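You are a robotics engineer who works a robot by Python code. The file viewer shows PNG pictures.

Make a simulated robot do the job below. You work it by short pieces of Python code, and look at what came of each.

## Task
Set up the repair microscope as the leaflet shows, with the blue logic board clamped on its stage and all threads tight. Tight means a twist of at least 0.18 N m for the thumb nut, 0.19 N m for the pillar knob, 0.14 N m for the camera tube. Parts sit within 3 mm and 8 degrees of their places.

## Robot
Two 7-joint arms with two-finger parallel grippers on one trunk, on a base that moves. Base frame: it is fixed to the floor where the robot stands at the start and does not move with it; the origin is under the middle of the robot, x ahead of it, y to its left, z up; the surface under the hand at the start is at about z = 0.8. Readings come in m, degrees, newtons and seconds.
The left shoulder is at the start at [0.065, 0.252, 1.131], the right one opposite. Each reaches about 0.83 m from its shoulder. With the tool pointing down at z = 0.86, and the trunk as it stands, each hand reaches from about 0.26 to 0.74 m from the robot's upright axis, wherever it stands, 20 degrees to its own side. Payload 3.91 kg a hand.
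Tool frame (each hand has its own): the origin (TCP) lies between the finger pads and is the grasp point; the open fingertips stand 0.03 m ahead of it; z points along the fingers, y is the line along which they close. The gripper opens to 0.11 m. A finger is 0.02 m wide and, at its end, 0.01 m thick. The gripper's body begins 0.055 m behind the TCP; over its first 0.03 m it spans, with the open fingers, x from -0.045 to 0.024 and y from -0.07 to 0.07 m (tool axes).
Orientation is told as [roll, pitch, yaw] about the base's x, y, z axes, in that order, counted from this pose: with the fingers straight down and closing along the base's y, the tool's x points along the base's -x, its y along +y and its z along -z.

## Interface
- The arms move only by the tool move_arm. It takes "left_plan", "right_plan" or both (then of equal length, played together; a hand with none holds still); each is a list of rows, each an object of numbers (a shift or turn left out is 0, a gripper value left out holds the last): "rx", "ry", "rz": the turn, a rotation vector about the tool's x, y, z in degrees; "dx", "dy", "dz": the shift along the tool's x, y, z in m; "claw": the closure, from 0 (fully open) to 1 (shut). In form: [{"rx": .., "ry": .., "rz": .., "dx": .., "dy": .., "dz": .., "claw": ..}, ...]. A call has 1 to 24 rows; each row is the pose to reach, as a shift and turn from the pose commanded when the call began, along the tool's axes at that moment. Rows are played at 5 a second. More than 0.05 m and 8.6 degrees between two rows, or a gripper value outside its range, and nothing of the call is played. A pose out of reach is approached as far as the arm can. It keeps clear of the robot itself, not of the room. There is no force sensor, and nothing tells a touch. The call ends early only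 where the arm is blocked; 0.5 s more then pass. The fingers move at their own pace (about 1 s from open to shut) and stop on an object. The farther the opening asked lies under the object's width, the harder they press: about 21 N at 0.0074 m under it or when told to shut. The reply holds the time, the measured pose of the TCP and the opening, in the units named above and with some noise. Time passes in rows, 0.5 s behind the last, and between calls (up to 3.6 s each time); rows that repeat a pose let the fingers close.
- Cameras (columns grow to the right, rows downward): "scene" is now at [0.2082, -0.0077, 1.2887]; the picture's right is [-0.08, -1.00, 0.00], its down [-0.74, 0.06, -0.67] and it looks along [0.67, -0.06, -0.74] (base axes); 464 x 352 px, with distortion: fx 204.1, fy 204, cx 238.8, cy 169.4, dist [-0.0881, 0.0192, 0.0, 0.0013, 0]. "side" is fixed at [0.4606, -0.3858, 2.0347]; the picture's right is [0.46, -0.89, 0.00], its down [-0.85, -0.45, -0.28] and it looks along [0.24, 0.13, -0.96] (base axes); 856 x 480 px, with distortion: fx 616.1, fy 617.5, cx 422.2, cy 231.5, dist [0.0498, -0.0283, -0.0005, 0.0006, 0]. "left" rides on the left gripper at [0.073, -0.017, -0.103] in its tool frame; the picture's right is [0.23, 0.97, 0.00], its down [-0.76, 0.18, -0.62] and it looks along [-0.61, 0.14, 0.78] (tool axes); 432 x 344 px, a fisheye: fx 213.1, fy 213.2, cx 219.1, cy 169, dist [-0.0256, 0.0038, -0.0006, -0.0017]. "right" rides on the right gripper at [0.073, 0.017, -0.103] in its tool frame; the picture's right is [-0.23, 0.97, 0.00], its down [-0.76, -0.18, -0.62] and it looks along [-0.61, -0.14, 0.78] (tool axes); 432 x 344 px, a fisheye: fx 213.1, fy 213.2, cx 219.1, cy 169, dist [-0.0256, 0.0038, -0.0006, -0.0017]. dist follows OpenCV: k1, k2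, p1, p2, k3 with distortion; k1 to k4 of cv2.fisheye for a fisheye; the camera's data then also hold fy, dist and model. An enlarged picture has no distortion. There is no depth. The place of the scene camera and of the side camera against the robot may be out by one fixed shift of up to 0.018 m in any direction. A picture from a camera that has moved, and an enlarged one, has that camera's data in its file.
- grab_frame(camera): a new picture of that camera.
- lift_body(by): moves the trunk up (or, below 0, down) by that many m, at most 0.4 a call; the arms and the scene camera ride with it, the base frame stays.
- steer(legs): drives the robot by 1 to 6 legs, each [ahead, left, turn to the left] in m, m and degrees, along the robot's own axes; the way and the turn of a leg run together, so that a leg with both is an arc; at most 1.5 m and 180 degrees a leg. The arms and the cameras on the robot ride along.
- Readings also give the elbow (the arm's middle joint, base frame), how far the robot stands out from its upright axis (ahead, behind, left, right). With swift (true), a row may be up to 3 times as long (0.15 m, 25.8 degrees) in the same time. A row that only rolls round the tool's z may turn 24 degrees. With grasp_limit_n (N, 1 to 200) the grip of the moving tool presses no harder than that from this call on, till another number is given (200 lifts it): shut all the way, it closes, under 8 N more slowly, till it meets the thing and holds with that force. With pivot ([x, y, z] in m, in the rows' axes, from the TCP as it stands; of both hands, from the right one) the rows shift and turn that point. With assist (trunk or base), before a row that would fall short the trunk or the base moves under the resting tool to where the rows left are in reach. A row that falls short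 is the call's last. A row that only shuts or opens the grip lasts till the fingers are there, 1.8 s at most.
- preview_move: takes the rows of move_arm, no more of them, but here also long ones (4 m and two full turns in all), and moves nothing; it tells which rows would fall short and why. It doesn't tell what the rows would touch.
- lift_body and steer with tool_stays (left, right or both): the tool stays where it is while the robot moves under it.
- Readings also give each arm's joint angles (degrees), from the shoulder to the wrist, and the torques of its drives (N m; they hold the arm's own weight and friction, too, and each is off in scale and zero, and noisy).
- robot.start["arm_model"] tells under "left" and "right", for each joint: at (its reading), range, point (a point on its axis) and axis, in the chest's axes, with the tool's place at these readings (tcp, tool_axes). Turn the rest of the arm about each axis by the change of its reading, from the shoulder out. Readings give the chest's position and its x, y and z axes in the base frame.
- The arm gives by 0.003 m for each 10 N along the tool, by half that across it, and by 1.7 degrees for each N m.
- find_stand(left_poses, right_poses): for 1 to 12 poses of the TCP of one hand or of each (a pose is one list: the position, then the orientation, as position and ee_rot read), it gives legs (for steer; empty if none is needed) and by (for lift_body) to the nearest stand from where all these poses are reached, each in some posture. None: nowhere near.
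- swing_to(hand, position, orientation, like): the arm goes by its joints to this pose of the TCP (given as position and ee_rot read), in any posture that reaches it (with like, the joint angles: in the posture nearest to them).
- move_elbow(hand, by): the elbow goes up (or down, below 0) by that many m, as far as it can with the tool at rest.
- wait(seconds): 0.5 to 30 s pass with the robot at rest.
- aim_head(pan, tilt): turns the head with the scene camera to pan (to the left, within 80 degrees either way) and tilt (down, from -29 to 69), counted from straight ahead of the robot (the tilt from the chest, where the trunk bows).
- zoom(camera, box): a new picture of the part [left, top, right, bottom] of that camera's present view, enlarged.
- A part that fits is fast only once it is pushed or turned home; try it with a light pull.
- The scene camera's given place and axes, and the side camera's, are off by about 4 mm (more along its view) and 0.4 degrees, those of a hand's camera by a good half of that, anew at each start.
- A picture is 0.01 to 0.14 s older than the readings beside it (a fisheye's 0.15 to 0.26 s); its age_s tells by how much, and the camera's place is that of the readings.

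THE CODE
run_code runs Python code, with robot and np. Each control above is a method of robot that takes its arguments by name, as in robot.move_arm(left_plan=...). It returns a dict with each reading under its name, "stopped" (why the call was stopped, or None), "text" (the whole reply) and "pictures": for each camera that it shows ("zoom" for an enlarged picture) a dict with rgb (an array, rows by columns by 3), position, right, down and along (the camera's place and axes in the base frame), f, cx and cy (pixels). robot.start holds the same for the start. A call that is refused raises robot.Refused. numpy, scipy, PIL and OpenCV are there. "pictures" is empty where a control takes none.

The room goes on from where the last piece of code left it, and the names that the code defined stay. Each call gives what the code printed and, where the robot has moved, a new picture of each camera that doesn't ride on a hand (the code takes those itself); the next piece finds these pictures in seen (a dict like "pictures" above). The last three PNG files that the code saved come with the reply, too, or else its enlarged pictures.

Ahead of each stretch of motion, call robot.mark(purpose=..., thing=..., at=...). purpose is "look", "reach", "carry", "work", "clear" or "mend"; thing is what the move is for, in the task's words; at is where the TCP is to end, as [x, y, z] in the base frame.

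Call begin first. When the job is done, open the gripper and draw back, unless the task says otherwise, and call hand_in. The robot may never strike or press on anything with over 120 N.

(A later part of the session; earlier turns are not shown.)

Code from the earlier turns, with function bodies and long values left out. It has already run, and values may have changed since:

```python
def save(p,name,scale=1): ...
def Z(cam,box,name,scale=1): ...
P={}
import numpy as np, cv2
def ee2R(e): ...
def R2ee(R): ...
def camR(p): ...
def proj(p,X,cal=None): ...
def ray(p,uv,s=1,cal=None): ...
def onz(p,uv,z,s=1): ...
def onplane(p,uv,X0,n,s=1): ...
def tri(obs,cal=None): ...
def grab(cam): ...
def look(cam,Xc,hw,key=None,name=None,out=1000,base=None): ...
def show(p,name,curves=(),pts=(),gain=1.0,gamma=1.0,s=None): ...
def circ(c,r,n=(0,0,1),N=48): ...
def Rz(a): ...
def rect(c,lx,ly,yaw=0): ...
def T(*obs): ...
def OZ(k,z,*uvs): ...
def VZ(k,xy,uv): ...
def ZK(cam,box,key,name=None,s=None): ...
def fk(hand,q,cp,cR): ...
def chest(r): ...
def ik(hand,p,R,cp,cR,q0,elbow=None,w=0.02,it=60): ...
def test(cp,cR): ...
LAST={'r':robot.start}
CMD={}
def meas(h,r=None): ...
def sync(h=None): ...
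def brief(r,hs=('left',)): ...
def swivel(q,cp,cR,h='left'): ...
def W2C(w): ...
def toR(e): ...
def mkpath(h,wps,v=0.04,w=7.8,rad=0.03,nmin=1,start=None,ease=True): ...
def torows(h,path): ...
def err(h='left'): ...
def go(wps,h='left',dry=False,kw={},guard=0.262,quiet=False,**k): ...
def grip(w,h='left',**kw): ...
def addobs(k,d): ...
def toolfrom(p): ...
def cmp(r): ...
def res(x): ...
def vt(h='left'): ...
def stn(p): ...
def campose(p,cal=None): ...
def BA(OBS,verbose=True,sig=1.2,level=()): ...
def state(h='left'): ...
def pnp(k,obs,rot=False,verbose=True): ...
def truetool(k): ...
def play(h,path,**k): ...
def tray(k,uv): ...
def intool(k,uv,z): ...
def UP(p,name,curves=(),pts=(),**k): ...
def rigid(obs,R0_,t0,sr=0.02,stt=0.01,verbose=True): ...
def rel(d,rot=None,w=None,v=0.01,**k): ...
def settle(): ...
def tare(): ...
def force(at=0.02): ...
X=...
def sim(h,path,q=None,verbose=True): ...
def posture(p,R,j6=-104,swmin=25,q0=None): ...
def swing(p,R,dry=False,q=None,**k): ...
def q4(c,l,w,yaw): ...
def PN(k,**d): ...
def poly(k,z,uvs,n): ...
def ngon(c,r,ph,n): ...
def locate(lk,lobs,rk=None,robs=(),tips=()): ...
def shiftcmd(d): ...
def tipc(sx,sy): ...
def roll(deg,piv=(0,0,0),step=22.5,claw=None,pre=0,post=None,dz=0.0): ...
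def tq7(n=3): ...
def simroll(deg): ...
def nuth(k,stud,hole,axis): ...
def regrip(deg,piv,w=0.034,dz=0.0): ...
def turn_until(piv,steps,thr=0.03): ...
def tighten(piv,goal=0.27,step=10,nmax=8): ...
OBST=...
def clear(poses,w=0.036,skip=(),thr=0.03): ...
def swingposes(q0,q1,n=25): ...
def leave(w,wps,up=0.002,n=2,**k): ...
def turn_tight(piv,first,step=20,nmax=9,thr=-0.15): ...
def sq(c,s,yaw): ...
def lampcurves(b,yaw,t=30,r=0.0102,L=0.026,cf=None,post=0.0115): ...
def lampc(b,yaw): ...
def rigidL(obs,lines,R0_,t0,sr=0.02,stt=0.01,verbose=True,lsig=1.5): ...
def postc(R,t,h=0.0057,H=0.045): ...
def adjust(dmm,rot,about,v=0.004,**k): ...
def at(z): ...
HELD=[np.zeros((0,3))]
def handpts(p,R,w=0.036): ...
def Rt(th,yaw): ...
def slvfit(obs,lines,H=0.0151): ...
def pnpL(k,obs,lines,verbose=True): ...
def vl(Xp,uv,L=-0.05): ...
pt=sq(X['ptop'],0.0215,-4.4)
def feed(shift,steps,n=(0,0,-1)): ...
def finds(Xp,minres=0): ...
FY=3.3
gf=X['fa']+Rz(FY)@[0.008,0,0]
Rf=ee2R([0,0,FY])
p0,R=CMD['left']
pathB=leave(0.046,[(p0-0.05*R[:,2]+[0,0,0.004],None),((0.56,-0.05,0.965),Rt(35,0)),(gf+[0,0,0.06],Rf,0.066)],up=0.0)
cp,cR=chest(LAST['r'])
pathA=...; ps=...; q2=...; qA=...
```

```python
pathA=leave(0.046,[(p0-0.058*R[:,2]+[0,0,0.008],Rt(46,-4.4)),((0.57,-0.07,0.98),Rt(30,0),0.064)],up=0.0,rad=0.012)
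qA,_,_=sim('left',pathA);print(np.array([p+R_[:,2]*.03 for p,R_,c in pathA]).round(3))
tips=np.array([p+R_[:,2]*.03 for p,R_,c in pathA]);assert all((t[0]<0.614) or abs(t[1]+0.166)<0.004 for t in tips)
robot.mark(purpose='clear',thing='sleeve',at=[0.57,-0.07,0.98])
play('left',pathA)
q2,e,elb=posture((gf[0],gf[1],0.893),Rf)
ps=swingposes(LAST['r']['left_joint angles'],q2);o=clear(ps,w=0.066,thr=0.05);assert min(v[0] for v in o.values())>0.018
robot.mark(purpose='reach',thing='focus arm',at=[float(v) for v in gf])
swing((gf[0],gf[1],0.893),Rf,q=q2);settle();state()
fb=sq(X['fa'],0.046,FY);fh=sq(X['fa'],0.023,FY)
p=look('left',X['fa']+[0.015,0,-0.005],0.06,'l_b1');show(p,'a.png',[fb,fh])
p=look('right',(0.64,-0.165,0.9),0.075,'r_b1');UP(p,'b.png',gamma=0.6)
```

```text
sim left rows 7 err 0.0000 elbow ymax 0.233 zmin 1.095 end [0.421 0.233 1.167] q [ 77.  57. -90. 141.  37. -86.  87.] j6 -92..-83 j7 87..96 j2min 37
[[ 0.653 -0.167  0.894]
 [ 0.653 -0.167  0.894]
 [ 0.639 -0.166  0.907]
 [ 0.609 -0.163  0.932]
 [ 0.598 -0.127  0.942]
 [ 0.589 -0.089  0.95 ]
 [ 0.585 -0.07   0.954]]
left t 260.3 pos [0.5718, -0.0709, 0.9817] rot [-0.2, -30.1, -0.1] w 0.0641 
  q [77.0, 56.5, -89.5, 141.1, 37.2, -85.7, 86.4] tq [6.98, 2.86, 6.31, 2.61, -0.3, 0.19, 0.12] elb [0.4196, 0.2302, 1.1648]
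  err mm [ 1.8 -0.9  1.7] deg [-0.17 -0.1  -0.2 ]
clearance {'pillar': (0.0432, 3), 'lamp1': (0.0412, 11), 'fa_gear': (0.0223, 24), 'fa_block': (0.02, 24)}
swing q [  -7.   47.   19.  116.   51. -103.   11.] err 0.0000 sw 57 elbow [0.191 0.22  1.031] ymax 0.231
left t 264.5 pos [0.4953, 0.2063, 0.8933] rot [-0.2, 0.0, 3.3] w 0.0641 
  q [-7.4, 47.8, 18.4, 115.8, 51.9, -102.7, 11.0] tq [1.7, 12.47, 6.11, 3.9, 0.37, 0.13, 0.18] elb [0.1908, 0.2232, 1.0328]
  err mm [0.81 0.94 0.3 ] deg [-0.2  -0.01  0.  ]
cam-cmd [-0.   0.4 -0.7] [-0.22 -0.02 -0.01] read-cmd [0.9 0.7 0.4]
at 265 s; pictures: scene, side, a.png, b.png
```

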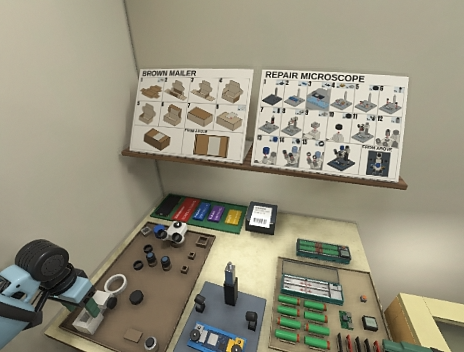

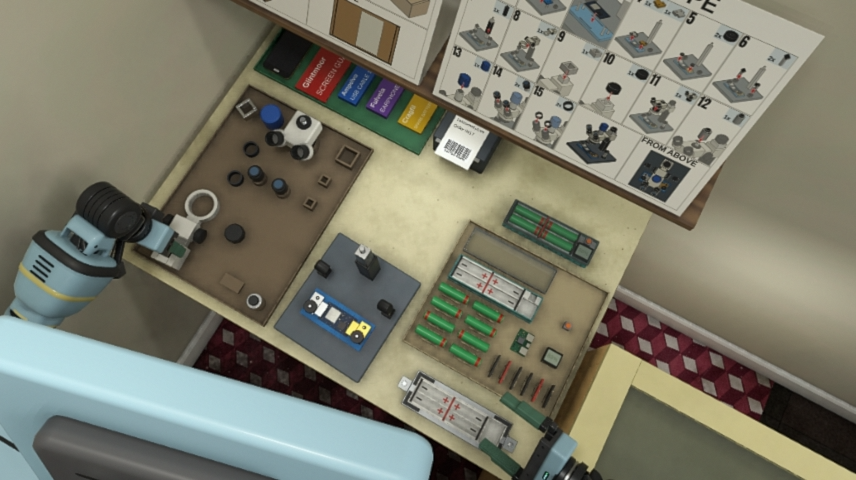

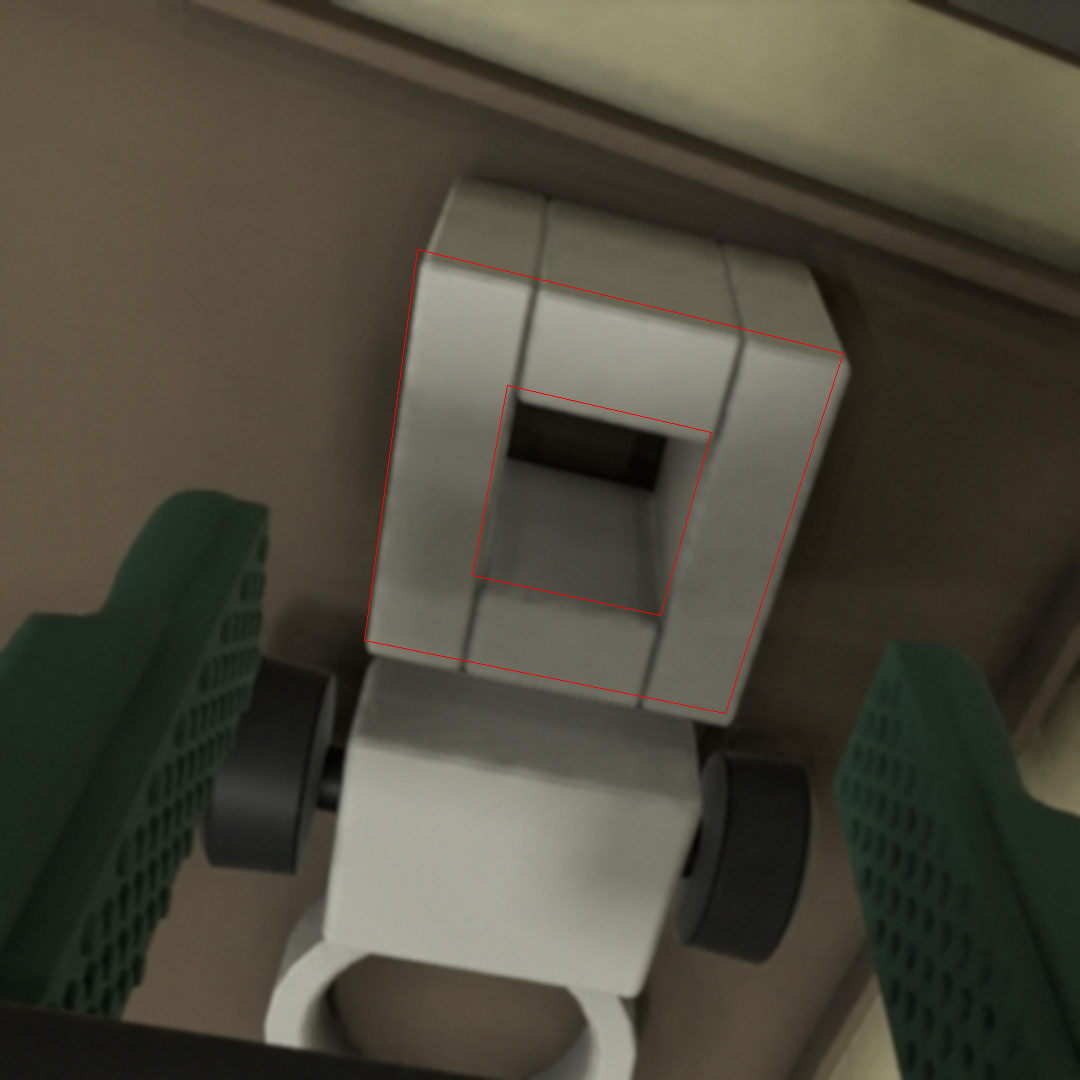

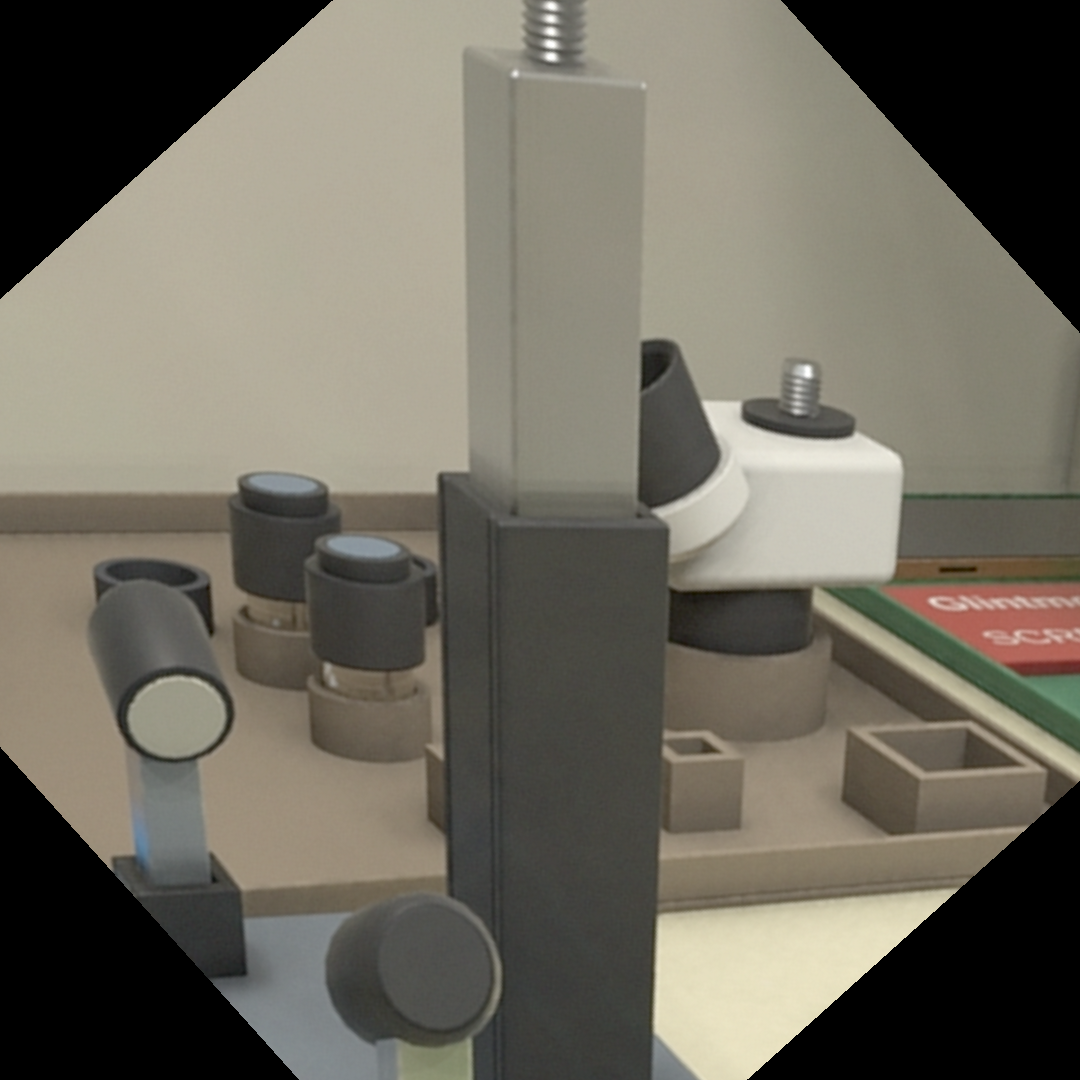

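```python
c=OZ('l_b1',0.842,(853,362),(421,258),(365,652),(732,727));print(c.round(4),c.mean(0),[np.linalg.norm(c[i]-c[i-1]).round(4) for i in range(4)],np.degrees(np.arctan2(*(c[2]+c[3]-c[0]-c[1])[[1,0]])))
print(VZ('l_b1',c[1],(457,176)),VZ('l_b1',c[0],(808,262)))
fb=sq(X['fa'],0.0465,FY)
d=locate('l_b1',[(fb[2],(421,258)),(fb[3],(853,362)),(fb[1],(365,652)),(fb[0],(732,727))])
shiftcmd(d)
go([(gf+[0,0,0.03],Rf,0.06,0.014),(gf,Rf,None,0.012)])
tare();grip(0.0);force();settle();state()
p=look('left',X['fa']+[0.005,0,-0.01],0.05,'l_b2');show(p,'a.png',[fb,fh])
```

```text
[[0.4628 0.2278 0.842 ]
 [0.4656 0.1812 0.842 ]
 [0.5123 0.1836 0.842 ]
 [0.5098 0.2306 0.842 ]] [0.4876 0.2058 0.842 ] [np.float64(0.0471), np.float64(0.0468), np.float64(0.0468), np.float64(0.0471)] 3.182234701490993
(0.803, 0.31) (0.8012, 0.39)
true tool [0.4939 0.205  0.8911] minus cmd [-0.61 -0.35 -1.92] adj [-0.6 -0.8 -1.3] res [-0.3 -0.4 -0.6 -0.5 -0.2  0.   0.3  0.6  0.3 -0.  -0.5]
left t 266.6 pos [0.4957, 0.2067, 0.8394] rot [-0.2, 0.0, 3.2] w 0.0602 
  q [-8.2, 48.1, 11.6, 109.7, 49.3, -93.2, 10.4] tq [0.78, 11.5, 6.7, 4.33, 0.22, 0.3, 0.18] elb [0.1869, 0.2209, 1.0311]
  err mm [1.21 1.34 1.4 ] deg [-0.2  -0.01 -0.1 ]
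left t 267.9 pos [0.4956, 0.2067, 0.8395] rot [-0.1, 0.0, 3.2] w 0.0466 
  q [-8.2, 48.1, 11.6, 109.8, 49.2, -93.2, 10.5] tq [1.02, 11.85, 6.5, 4.07, 0.34, 0.24, 0.11] elb [0.1869, 0.2209, 1.0311]
  err mm [1.11 1.34 1.5 ] deg [-0.1  -0.01 -0.1 ]
  hand pushes with F [ 0.3  0.4 -0.1] M [-0.16  0.12 -0.07] dtq [ 0.24  0.35 -0.2  -0.26  0.12 -0.06 -0.07]
cam-cmd [ 1.5 -0.1  0.2] [-0.17 -0.07 -0.02] read-cmd [1.1 1.2 1.5]
at 268 s; pictures: scene, side, a.png
```

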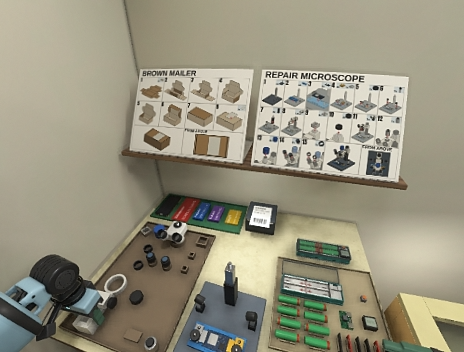

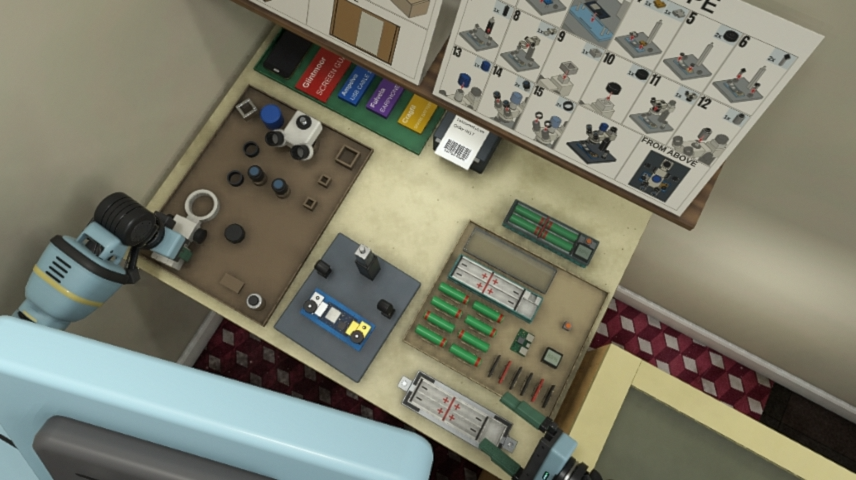

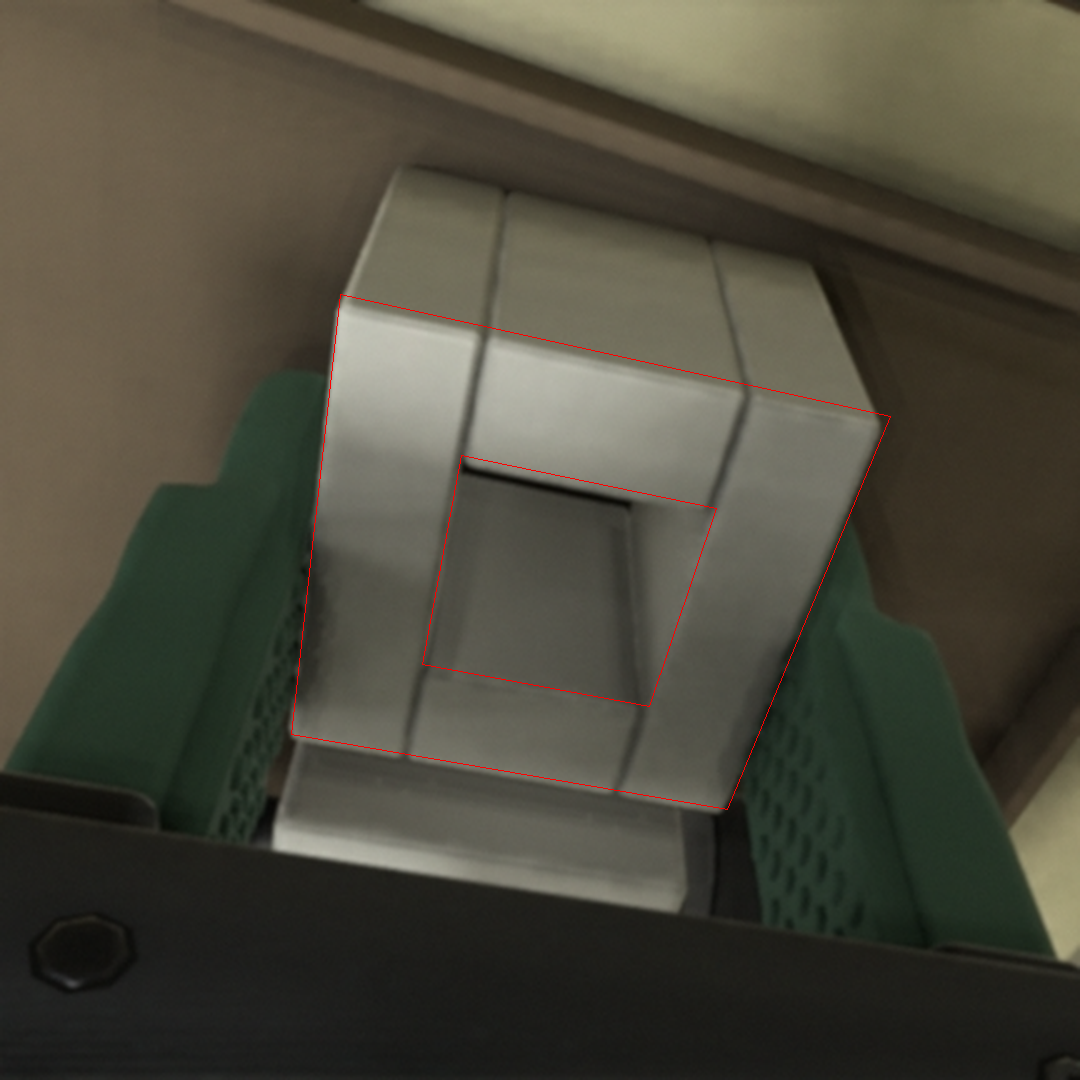

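```python
fb=sq(X['fa'],0.0468,FY);dz=np.array([0,0,0.0408])
d=locate('l_b2',[(fb[2],(339,298)),(fb[3],(885,420)),(fb[1],(289,738)),(fb[0],(724,812)),(fb[2]-dz,(399,163)),(fb[3]-dz,(813,262))])
a,b=truetool('l_b2');FB=b.T@(X['fa']-dz-a);print(FB)
hp=[[x,y,z] for x in(-0.024,0.024) for y in(-0.024,0.024) for z in(0,0.04)]+[[0.056,y,z] for y in(-0.043,0,0.043) for z in(0.005,0.04)]+[[0.1135+0.032*np.cos(t),0.032*np.sin(t),0] for t in np.linspace(0,6.28,12)]
HELD[0]=np.array([FB+[-x,y,-z] for x,y,z in hp])
Rp=ee2R([0,0,-184.4]);hov=X['ptop']+[0,0,0.004]-Rp@FB;p0=CMD['left'][0];print(hov)
for mid in [((0.55,0.13,0.93),(0.62,0.0,1.04)),((0.58,0.16,0.93),(0.66,0.02,1.04))]:
    pc=mkpath('left',[(p0+[0,0,0.03],None,None,0.015),(mid[0],[0,0,-25]),(mid[1],[0,0,-100]),(hov+[0,0.03,0.036],[0,0,-172]),(hov+[0,0,0.032],Rp,None,0.02),(hov,Rp,None,0.01)],rad=0.02,w=8.2)
    sim('left',pc);clear(pc[:-4],w=0.047,skip=('fa_block','fa_gear'))
```

```text
true tool [0.4949 0.2052 0.8393] minus cmd [ 0.4  -0.14  1.29] adj [-1.1 -0.   1.1] res [-0.6 -0.   0.5 -0.3  1.3 -0.2  1.   0.6 -0.7  0.  -0.4 -1.  -1.3  1.  -0.7]
[0.0084 0.0003 0.0381]
[ 0.6317 -0.1641  1.0206]
sim left rows 29 err 0.0000 elbow ymax 0.247 zmin 1.035 end [0.515 0.115 1.152] q [  80.   31.  -71.  108.   75. -103. -112.] j6 -106..-94 j7 -112..12 j2min 31
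clearance {'pillar': (0.0185, 23)}
sim left rows 29 err 0.0000 elbow ymax 0.242 zmin 1.035 end [0.515 0.115 1.151] q [  80.   31.  -71.  108.   75. -103. -112.] j6 -106..-94 j7 -112..12 j2min 31
clearance {'eyeL': (0.026, 4), 'pillar': (0.0182, 23)}
at 268 s; pictures: none, as the robot has not moved
```

```python
mid=((0.55,0.13,0.935),(0.62,0.0,1.045))
pc=mkpath('left',[(p0+[0,0,0.03],None,None,0.015),(mid[0],[0,0,-25]),(mid[1],[0,0,-100]),(hov+[0,0.03,0.04],[0,0,-172]),(hov+[0,0,0.035],Rp,None,0.02),(hov,Rp,None,0.01)],rad=0.02,w=8.2)
robot.mark(purpose='carry',thing='focus arm',at=[float(v) for v in hov-[0,0,0.061]])
play('left',pc[:-4],quiet=True)
p=look('left',CMD['left'][0]+CMD['left'][1]@(FB-[0,0,0.03]),0.05,'l_b3');show(p,'c.png')
print([intool('l_b2',uv,FB[2]-0.0408).round(4) for uv in[(339,298),(885,420)]])
```

```text
[array([ 0.032 , -0.0232, -0.0027]), array([ 0.0319,  0.0235, -0.0027])]
at 275 s; pictures: scene, side, c.png
```

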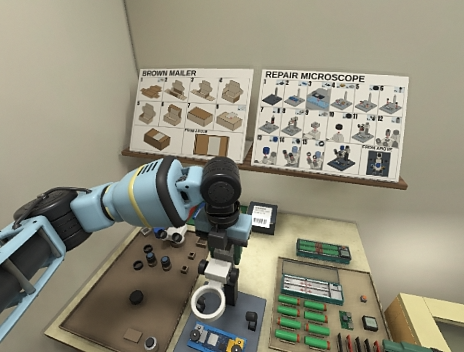

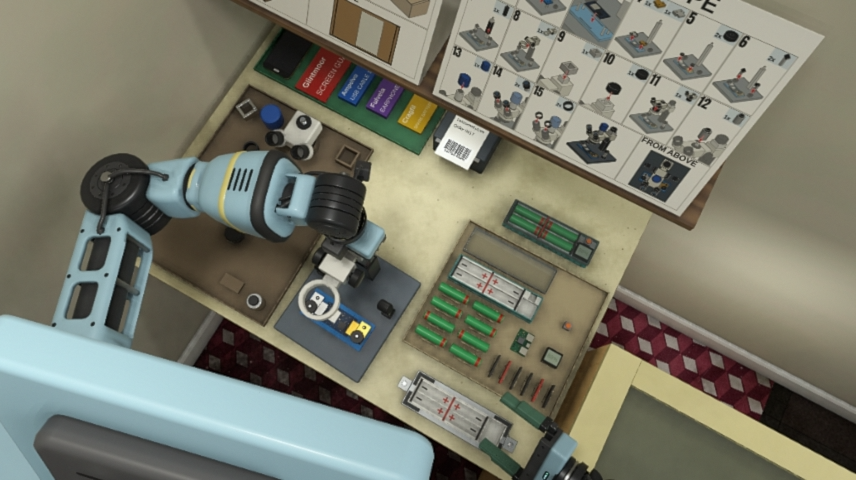

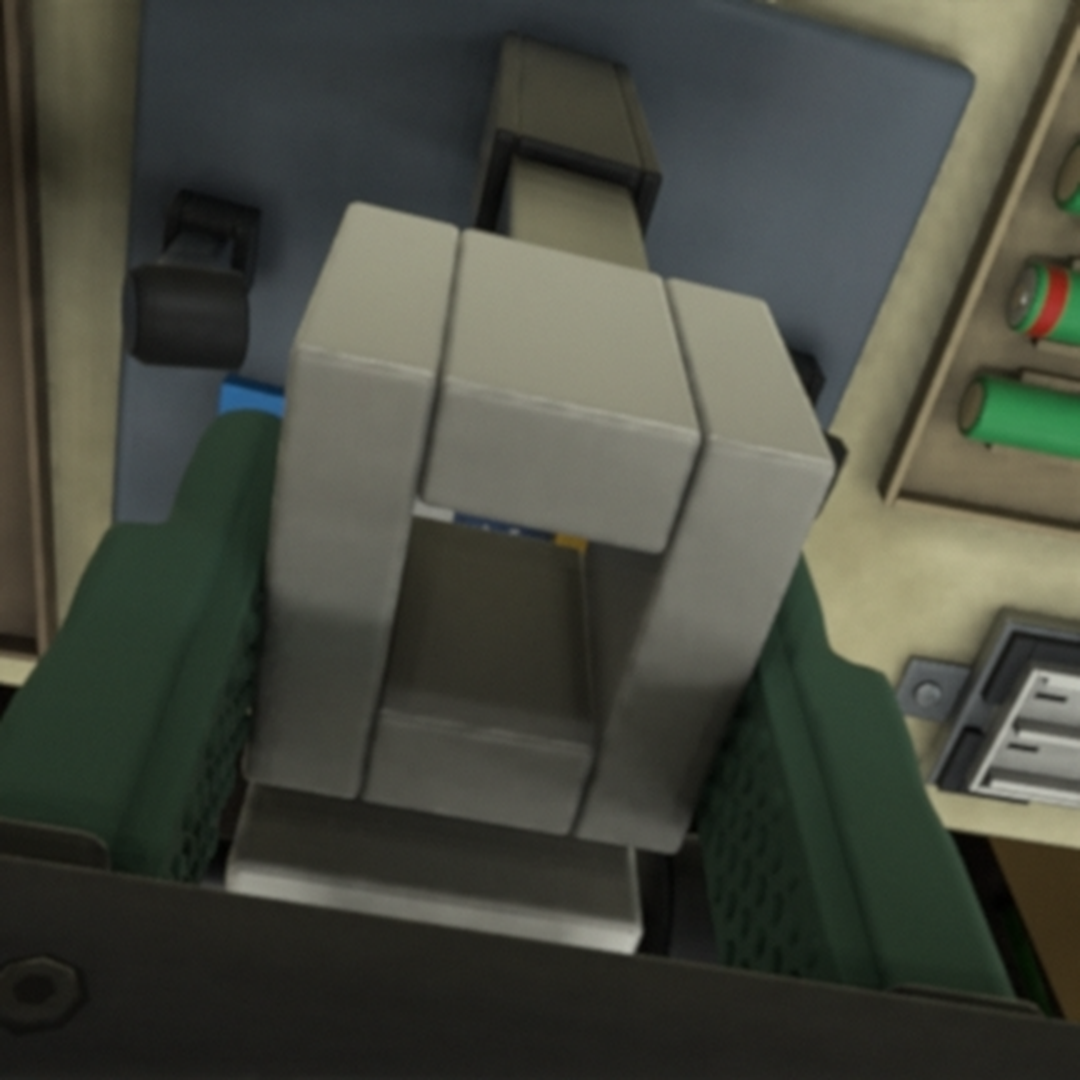

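```python
play('left',pc[-4:]);settle();state()
p=look('left',X['ptop']+[0.005,0,0.012],0.045,'l_b4');show(p,'a.png',[pt])
p=look('right',X['ptop']+[-0.045,0,0.015],0.085,'r_b4');show(p,'b.png',[pt])
p=look('side',X['ptop']+[-0.055,0,0.015],0.07,'sd_b4');show(p,'c.png',[pt])
```

```text
left t 275.9 pos [0.6303, -0.1633, 1.0239] rot [0.2, 0.2, 175.7] w 0.0466 
  q [84.6, 31.9, -77.0, 108.3, 78.5, -98.2, -110.3] tq [14.38, -0.34, 9.3, 1.1, 0.27, 0.26, 0.06] elb [0.5184, 0.1196, 1.1733]
  err mm [-1.42  0.79  3.32] deg [-0.21 -0.18  0.1 ]
cam-cmd [-1.5  0.6  0.7] [-0.12 -0.16  0.07] read-cmd [-1.2  0.9  2.9]
at 276 s; pictures: scene, side, a.png, b.png, c.png
```

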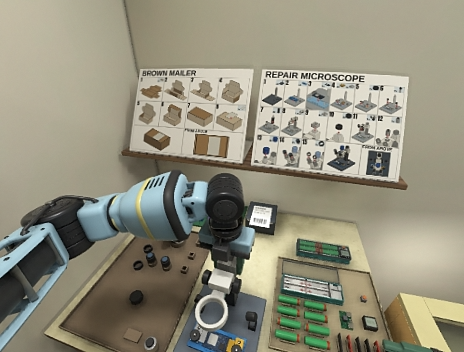

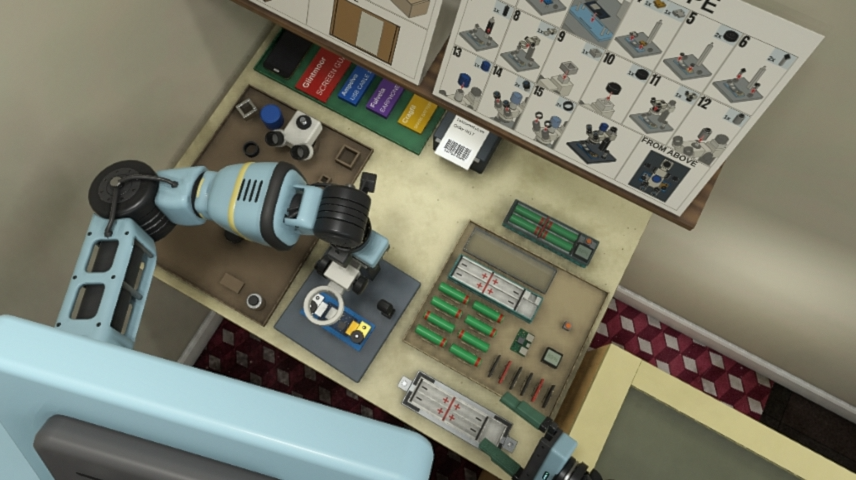

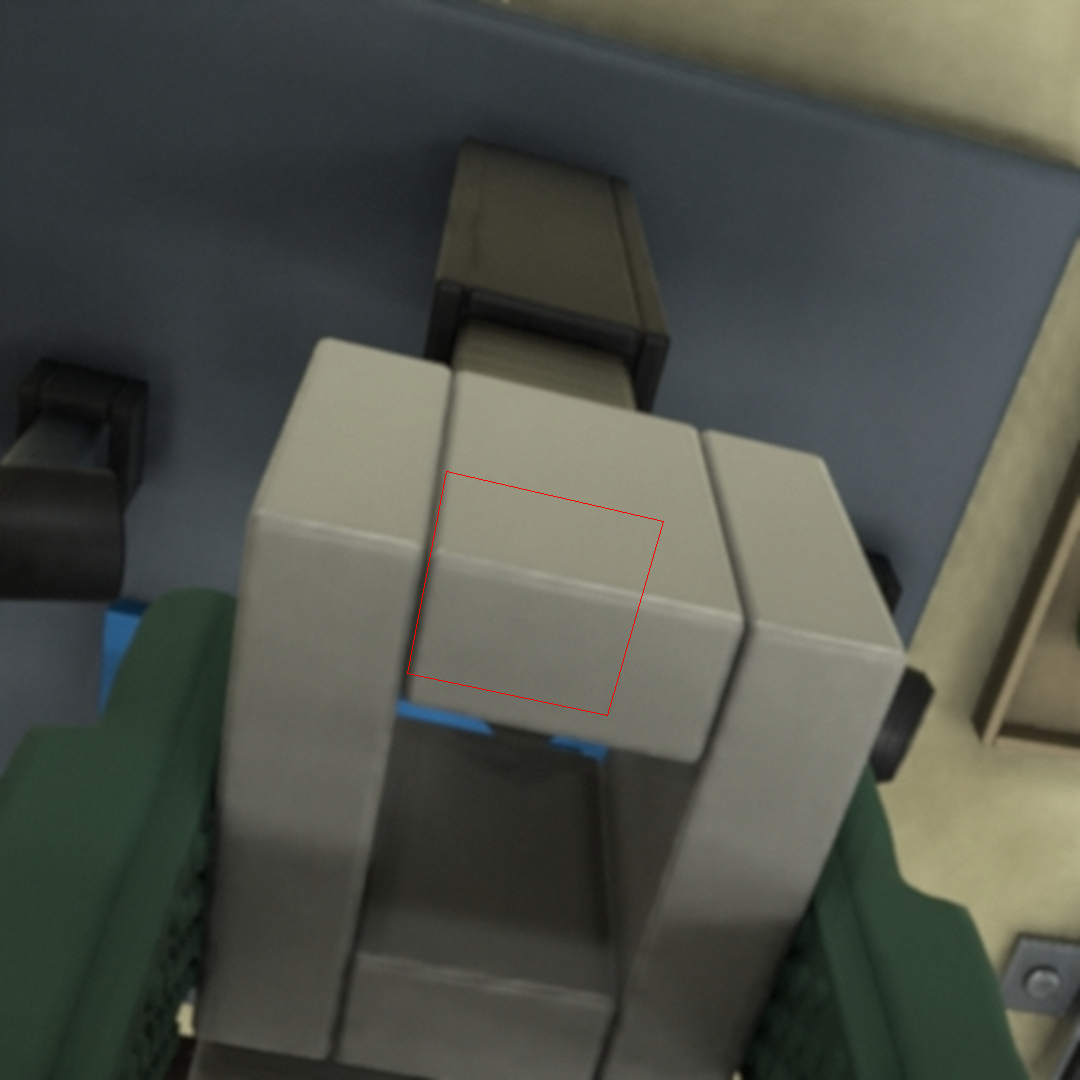

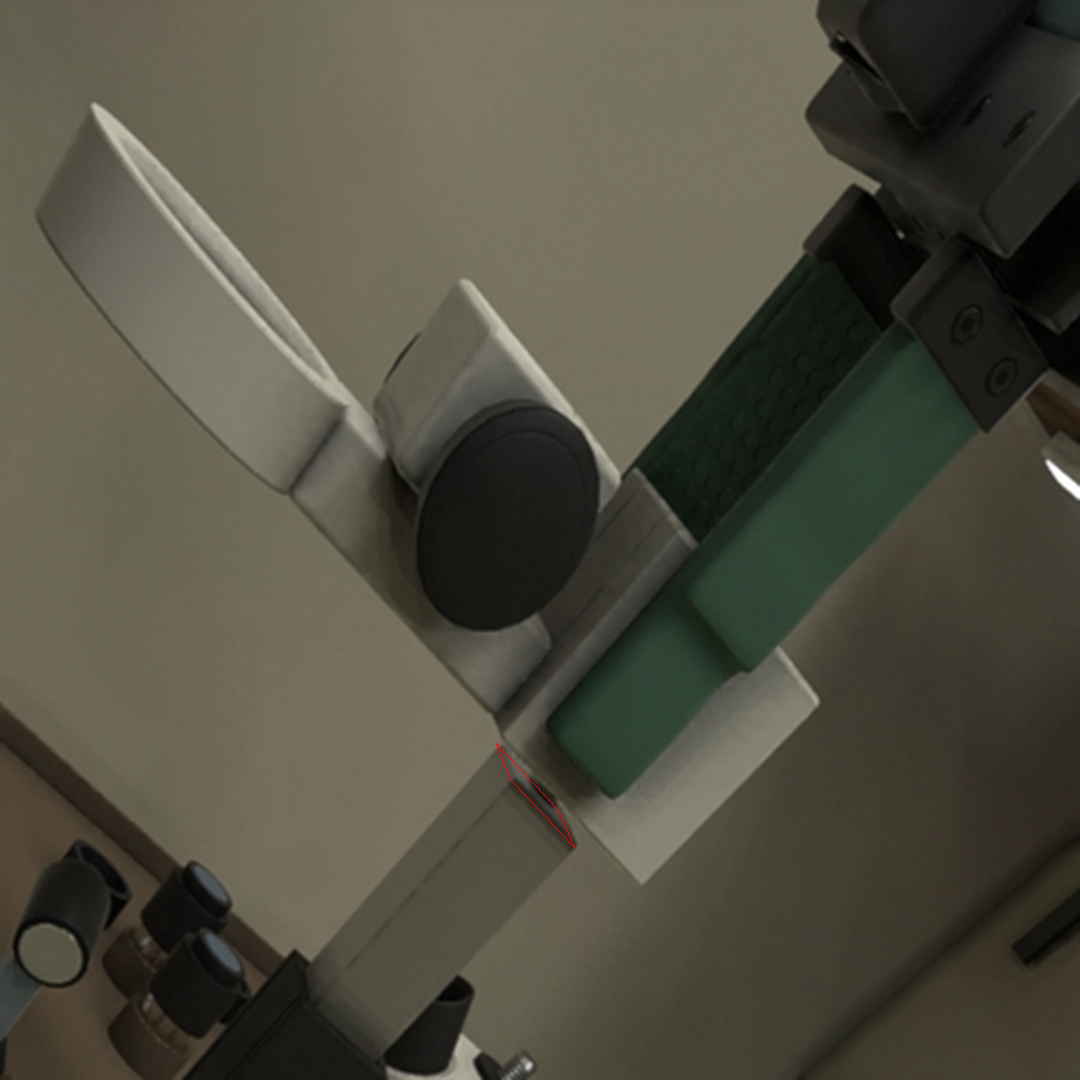

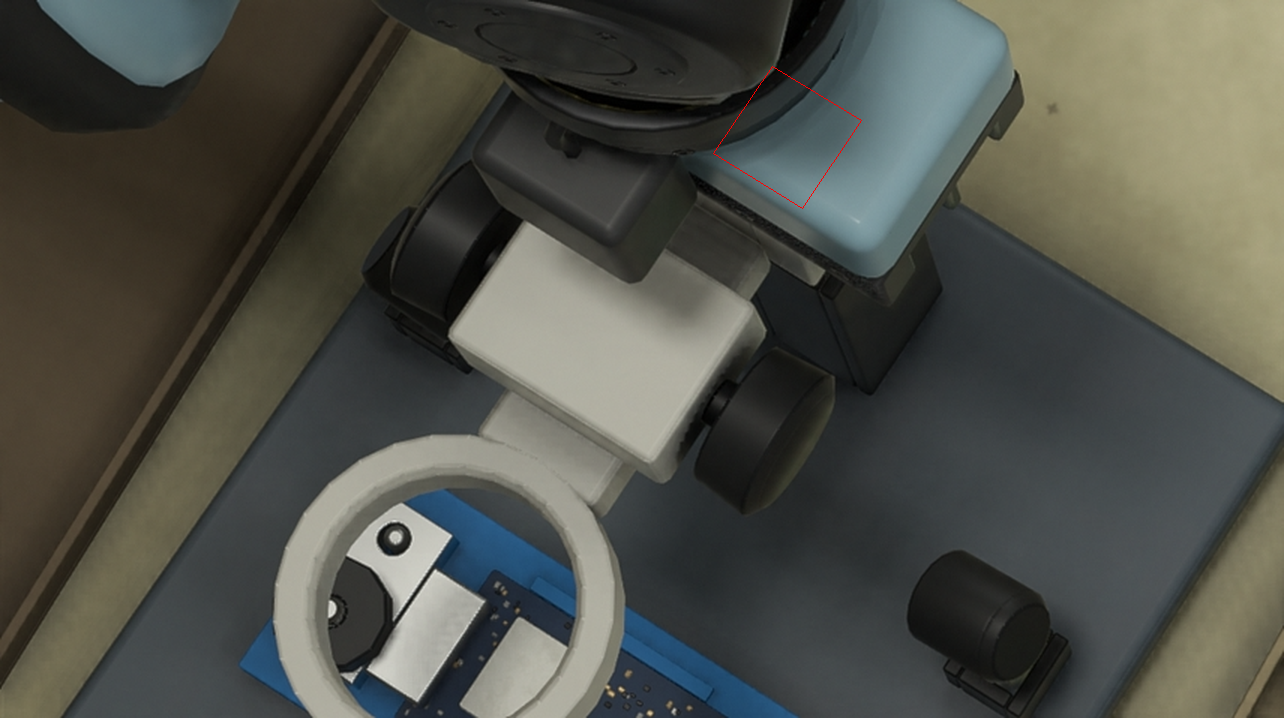

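```python
p=look('right',X['ptop']+[0,0,0.012],0.04,'r_b5');show(p,'b.png',gamma=0.6)
p=look('left',X['ptop']+[0.018,0,-0.005],0.028,'l_b5');show(p,'a.png',gamma=0.7)
```

```text
at 276 s; pictures: b.png, a.png
```

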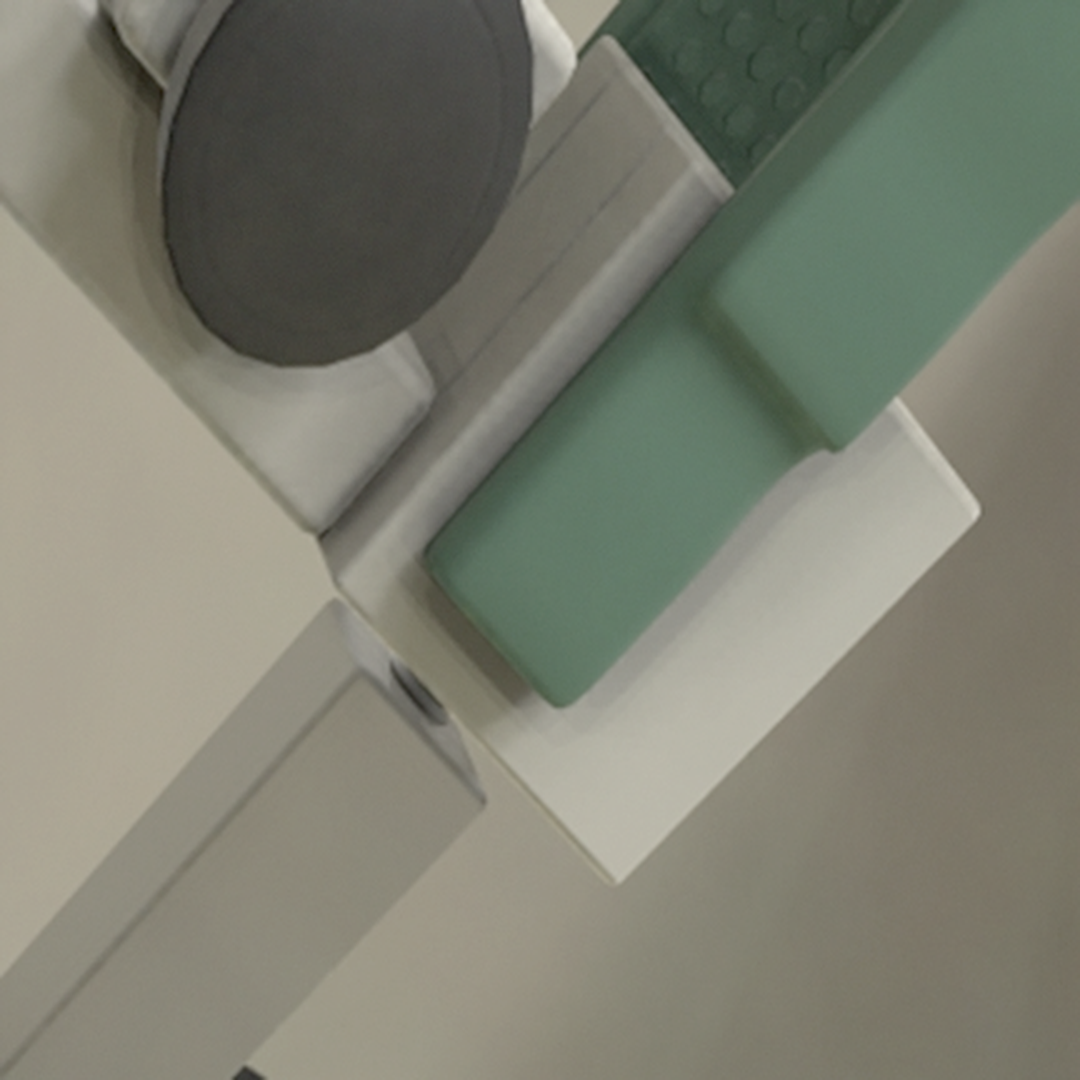

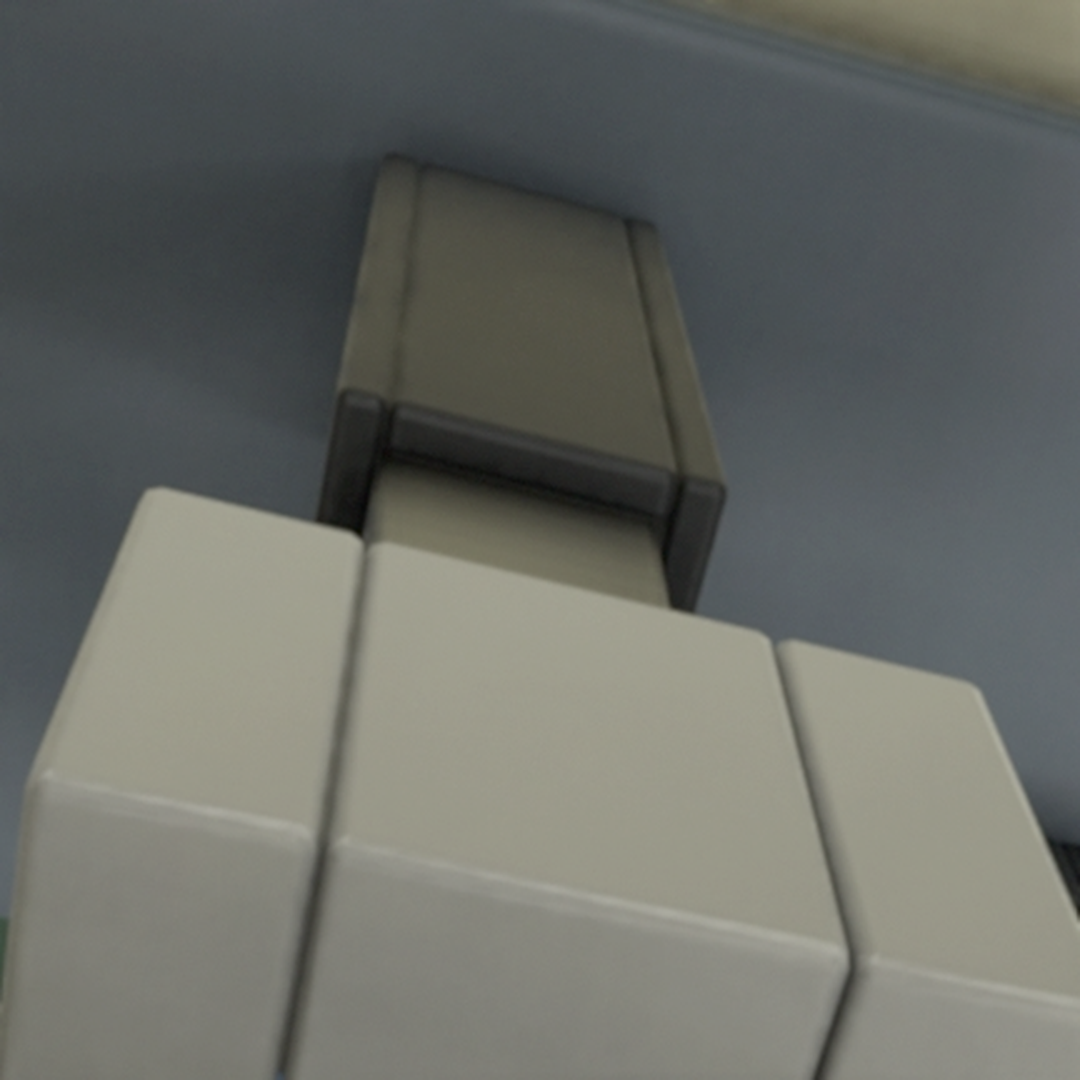

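```python
svt=sq(np.array([0.6401,-0.165,0.9218]),0.0298,-4.4)
pnpL('r_b5',[(pt[3],(334,597)),(pt[2],(362,671)),(pt[1],(488,802))],[vl(pt[3],(2,975)),vl(pt[1],(250,1062))])
def fitL(k,el,er,sl,sr):
    a,b=toolfrom(P[k])
    pnpL(k,[(svt[0],sl),(svt[1],sr)],[vl(pt[0],uv) for uv in el]+[vl(pt[1],uv) for uv in er])
fitL('l_b5',[(372,490),(363,535)],[(652,535),(671,605)],(340,386),(728,485))
H=0.0233;Z=0.0406
Rb,tb=rigidL([('r_b5',(-H,-H,0),(335,585)),('r_b5',(H,-H,0),(616,887)),('r_b5',(H,-H,Z),(984,512)),('r_b5',(-H,H,Z),(607,31))],
 [('l_b5',(H,H,0),(H,H,Z),(135,512)),('l_b5',(H,H,0),(H,H,Z),(38,757)),('l_b5',(H,-H,0),(H,-H,Z),(990,710)),('l_b5',(H,-H,0),(H,-H,Z),(1078,915)),('l_b5',(H,H,0),(H,-H,0),(200,495)),('l_b5',(H,H,0),(H,-H,0),(940,674)),('l_b5',(H,H,Z),(H,-H,Z),(100,785)),('l_b5',(H,H,Z),(H,-H,Z),(1040,995))],Rz(-4.4),X['ptop'])
show(P['l_b5'],'a.png',postc(Rz(-4.4),X['ptop'],0.01075,-0.056)+postc(Rb,tb,H,Z)+[svt],gamma=0.7)
show(P['r_b5'],'b.png',postc(Rz(-4.4),X['ptop'],0.01075,-0.056)+postc(Rb,tb,H,Z),gamma=0.7)
```

```text
pnp r_b5 [-1.83 -2.44 -0.28] res [-1.4 -1.7 -0.7 -2.7  1.7  4.3  1.  -0.6]
pnp l_b5 [ 0.48 -0.72 -1.61] res [-6.4  0.9 -4.  -1.3 -1.8 -4.4 -5.6  1.6]
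shift [-0.63  0.27  5.13] turn [ 0.37 -0.23 -0.47] res [-2.1 -9.2  2.8 -2.5 -6.5  8.4 -6.3  0.2 -7.6 -3.7  6.7 11.4 -0.4 -3.6 -1.9 -4.9]
at 276 s; pictures: a.png, b.png
```

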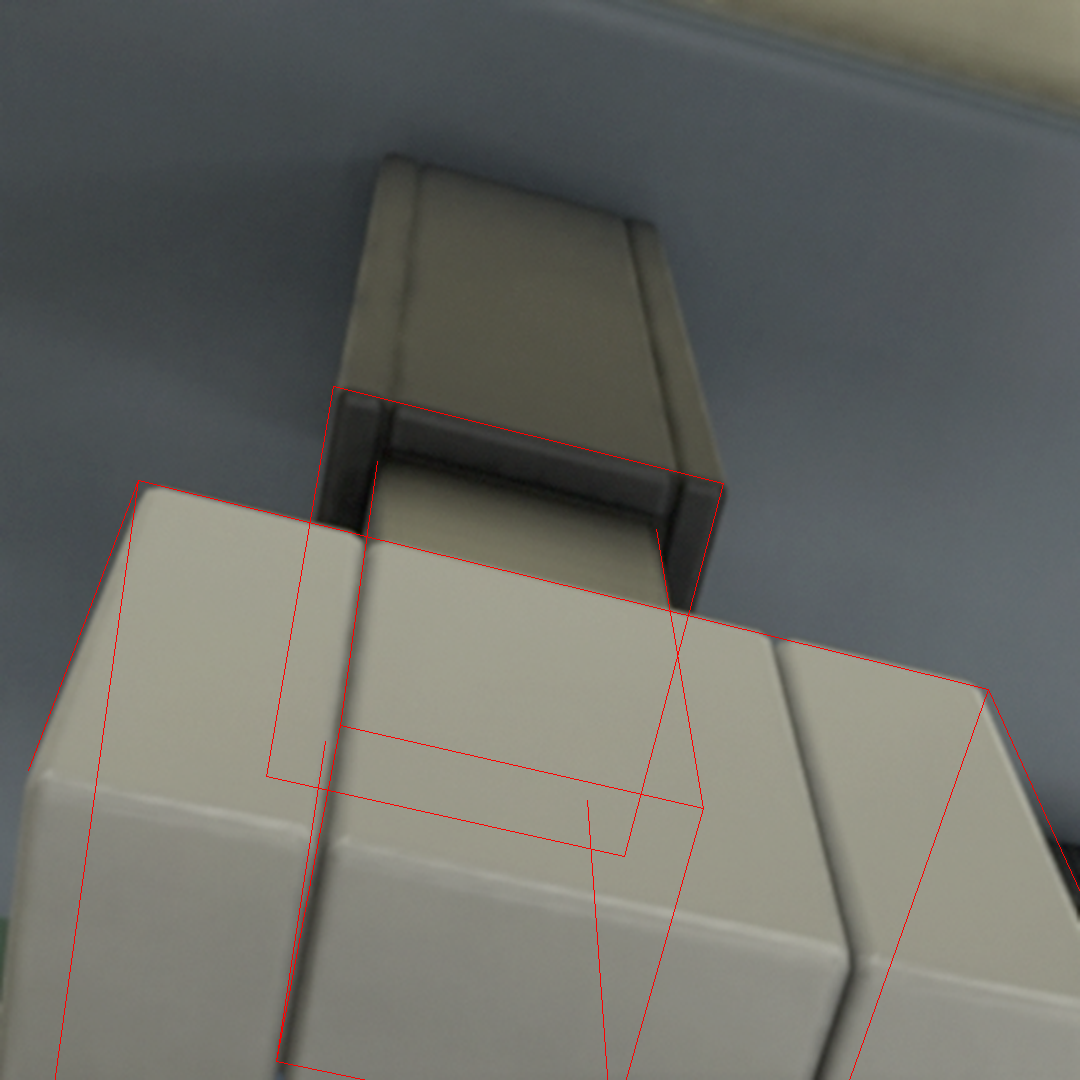

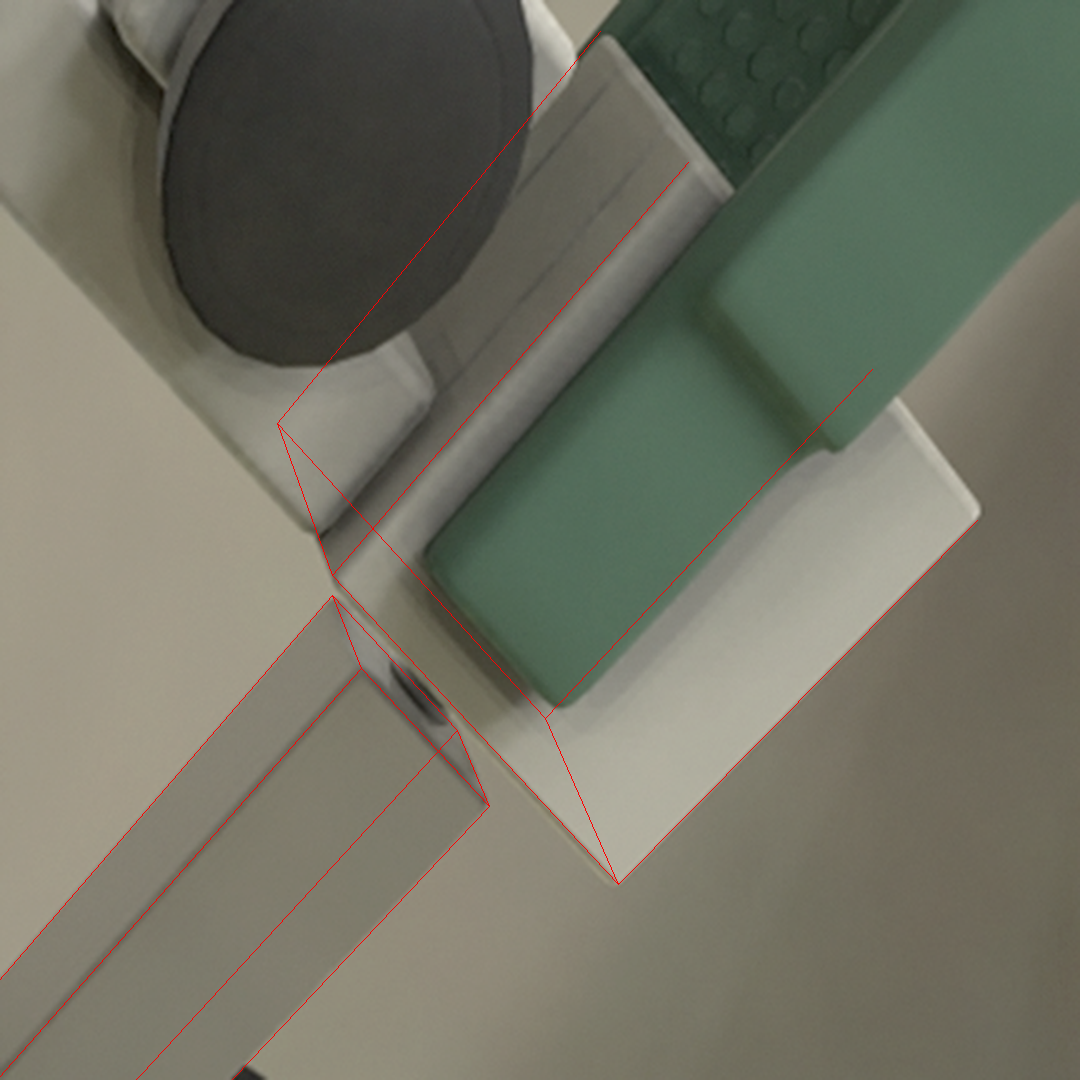

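```python
tare()
w=feed([0.5,-0.25,0],[1.5,3.5,5.5,7.5])
p=look('right',X['ptop']+[0,0,0.012],0.04,'r_b6');show(p,'b.png',gamma=0.6)
p=look('left',X['ptop']+[0.018,0,-0.005],0.028,'l_b6');show(p,'a.png',gamma=0.7)
```

```text
left t 277.5 pos [0.6323, -0.1641, 1.0163] rot [0.1, -0.1, 175.6] w 0.0466 
  q [84.0, 31.6, -77.4, 107.5, 78.0, -97.6, -110.8] tq [13.03, 0.63, 8.43, 0.73, -0.4, 0.48, 0.13] elb [0.5161, 0.1212, 1.1699]
  err mm [0.08 0.24 3.22] deg [-0.09  0.11  0.  ]
  hand pushes with F [ 2.8 -0.1 -4.9] M [-0.05 -0.25  0.01] dtq [-1.36  0.73 -0.85 -0.74 -0.8   0.3   0.01]
at 278 s; pictures: scene, side, b.png, a.png
```

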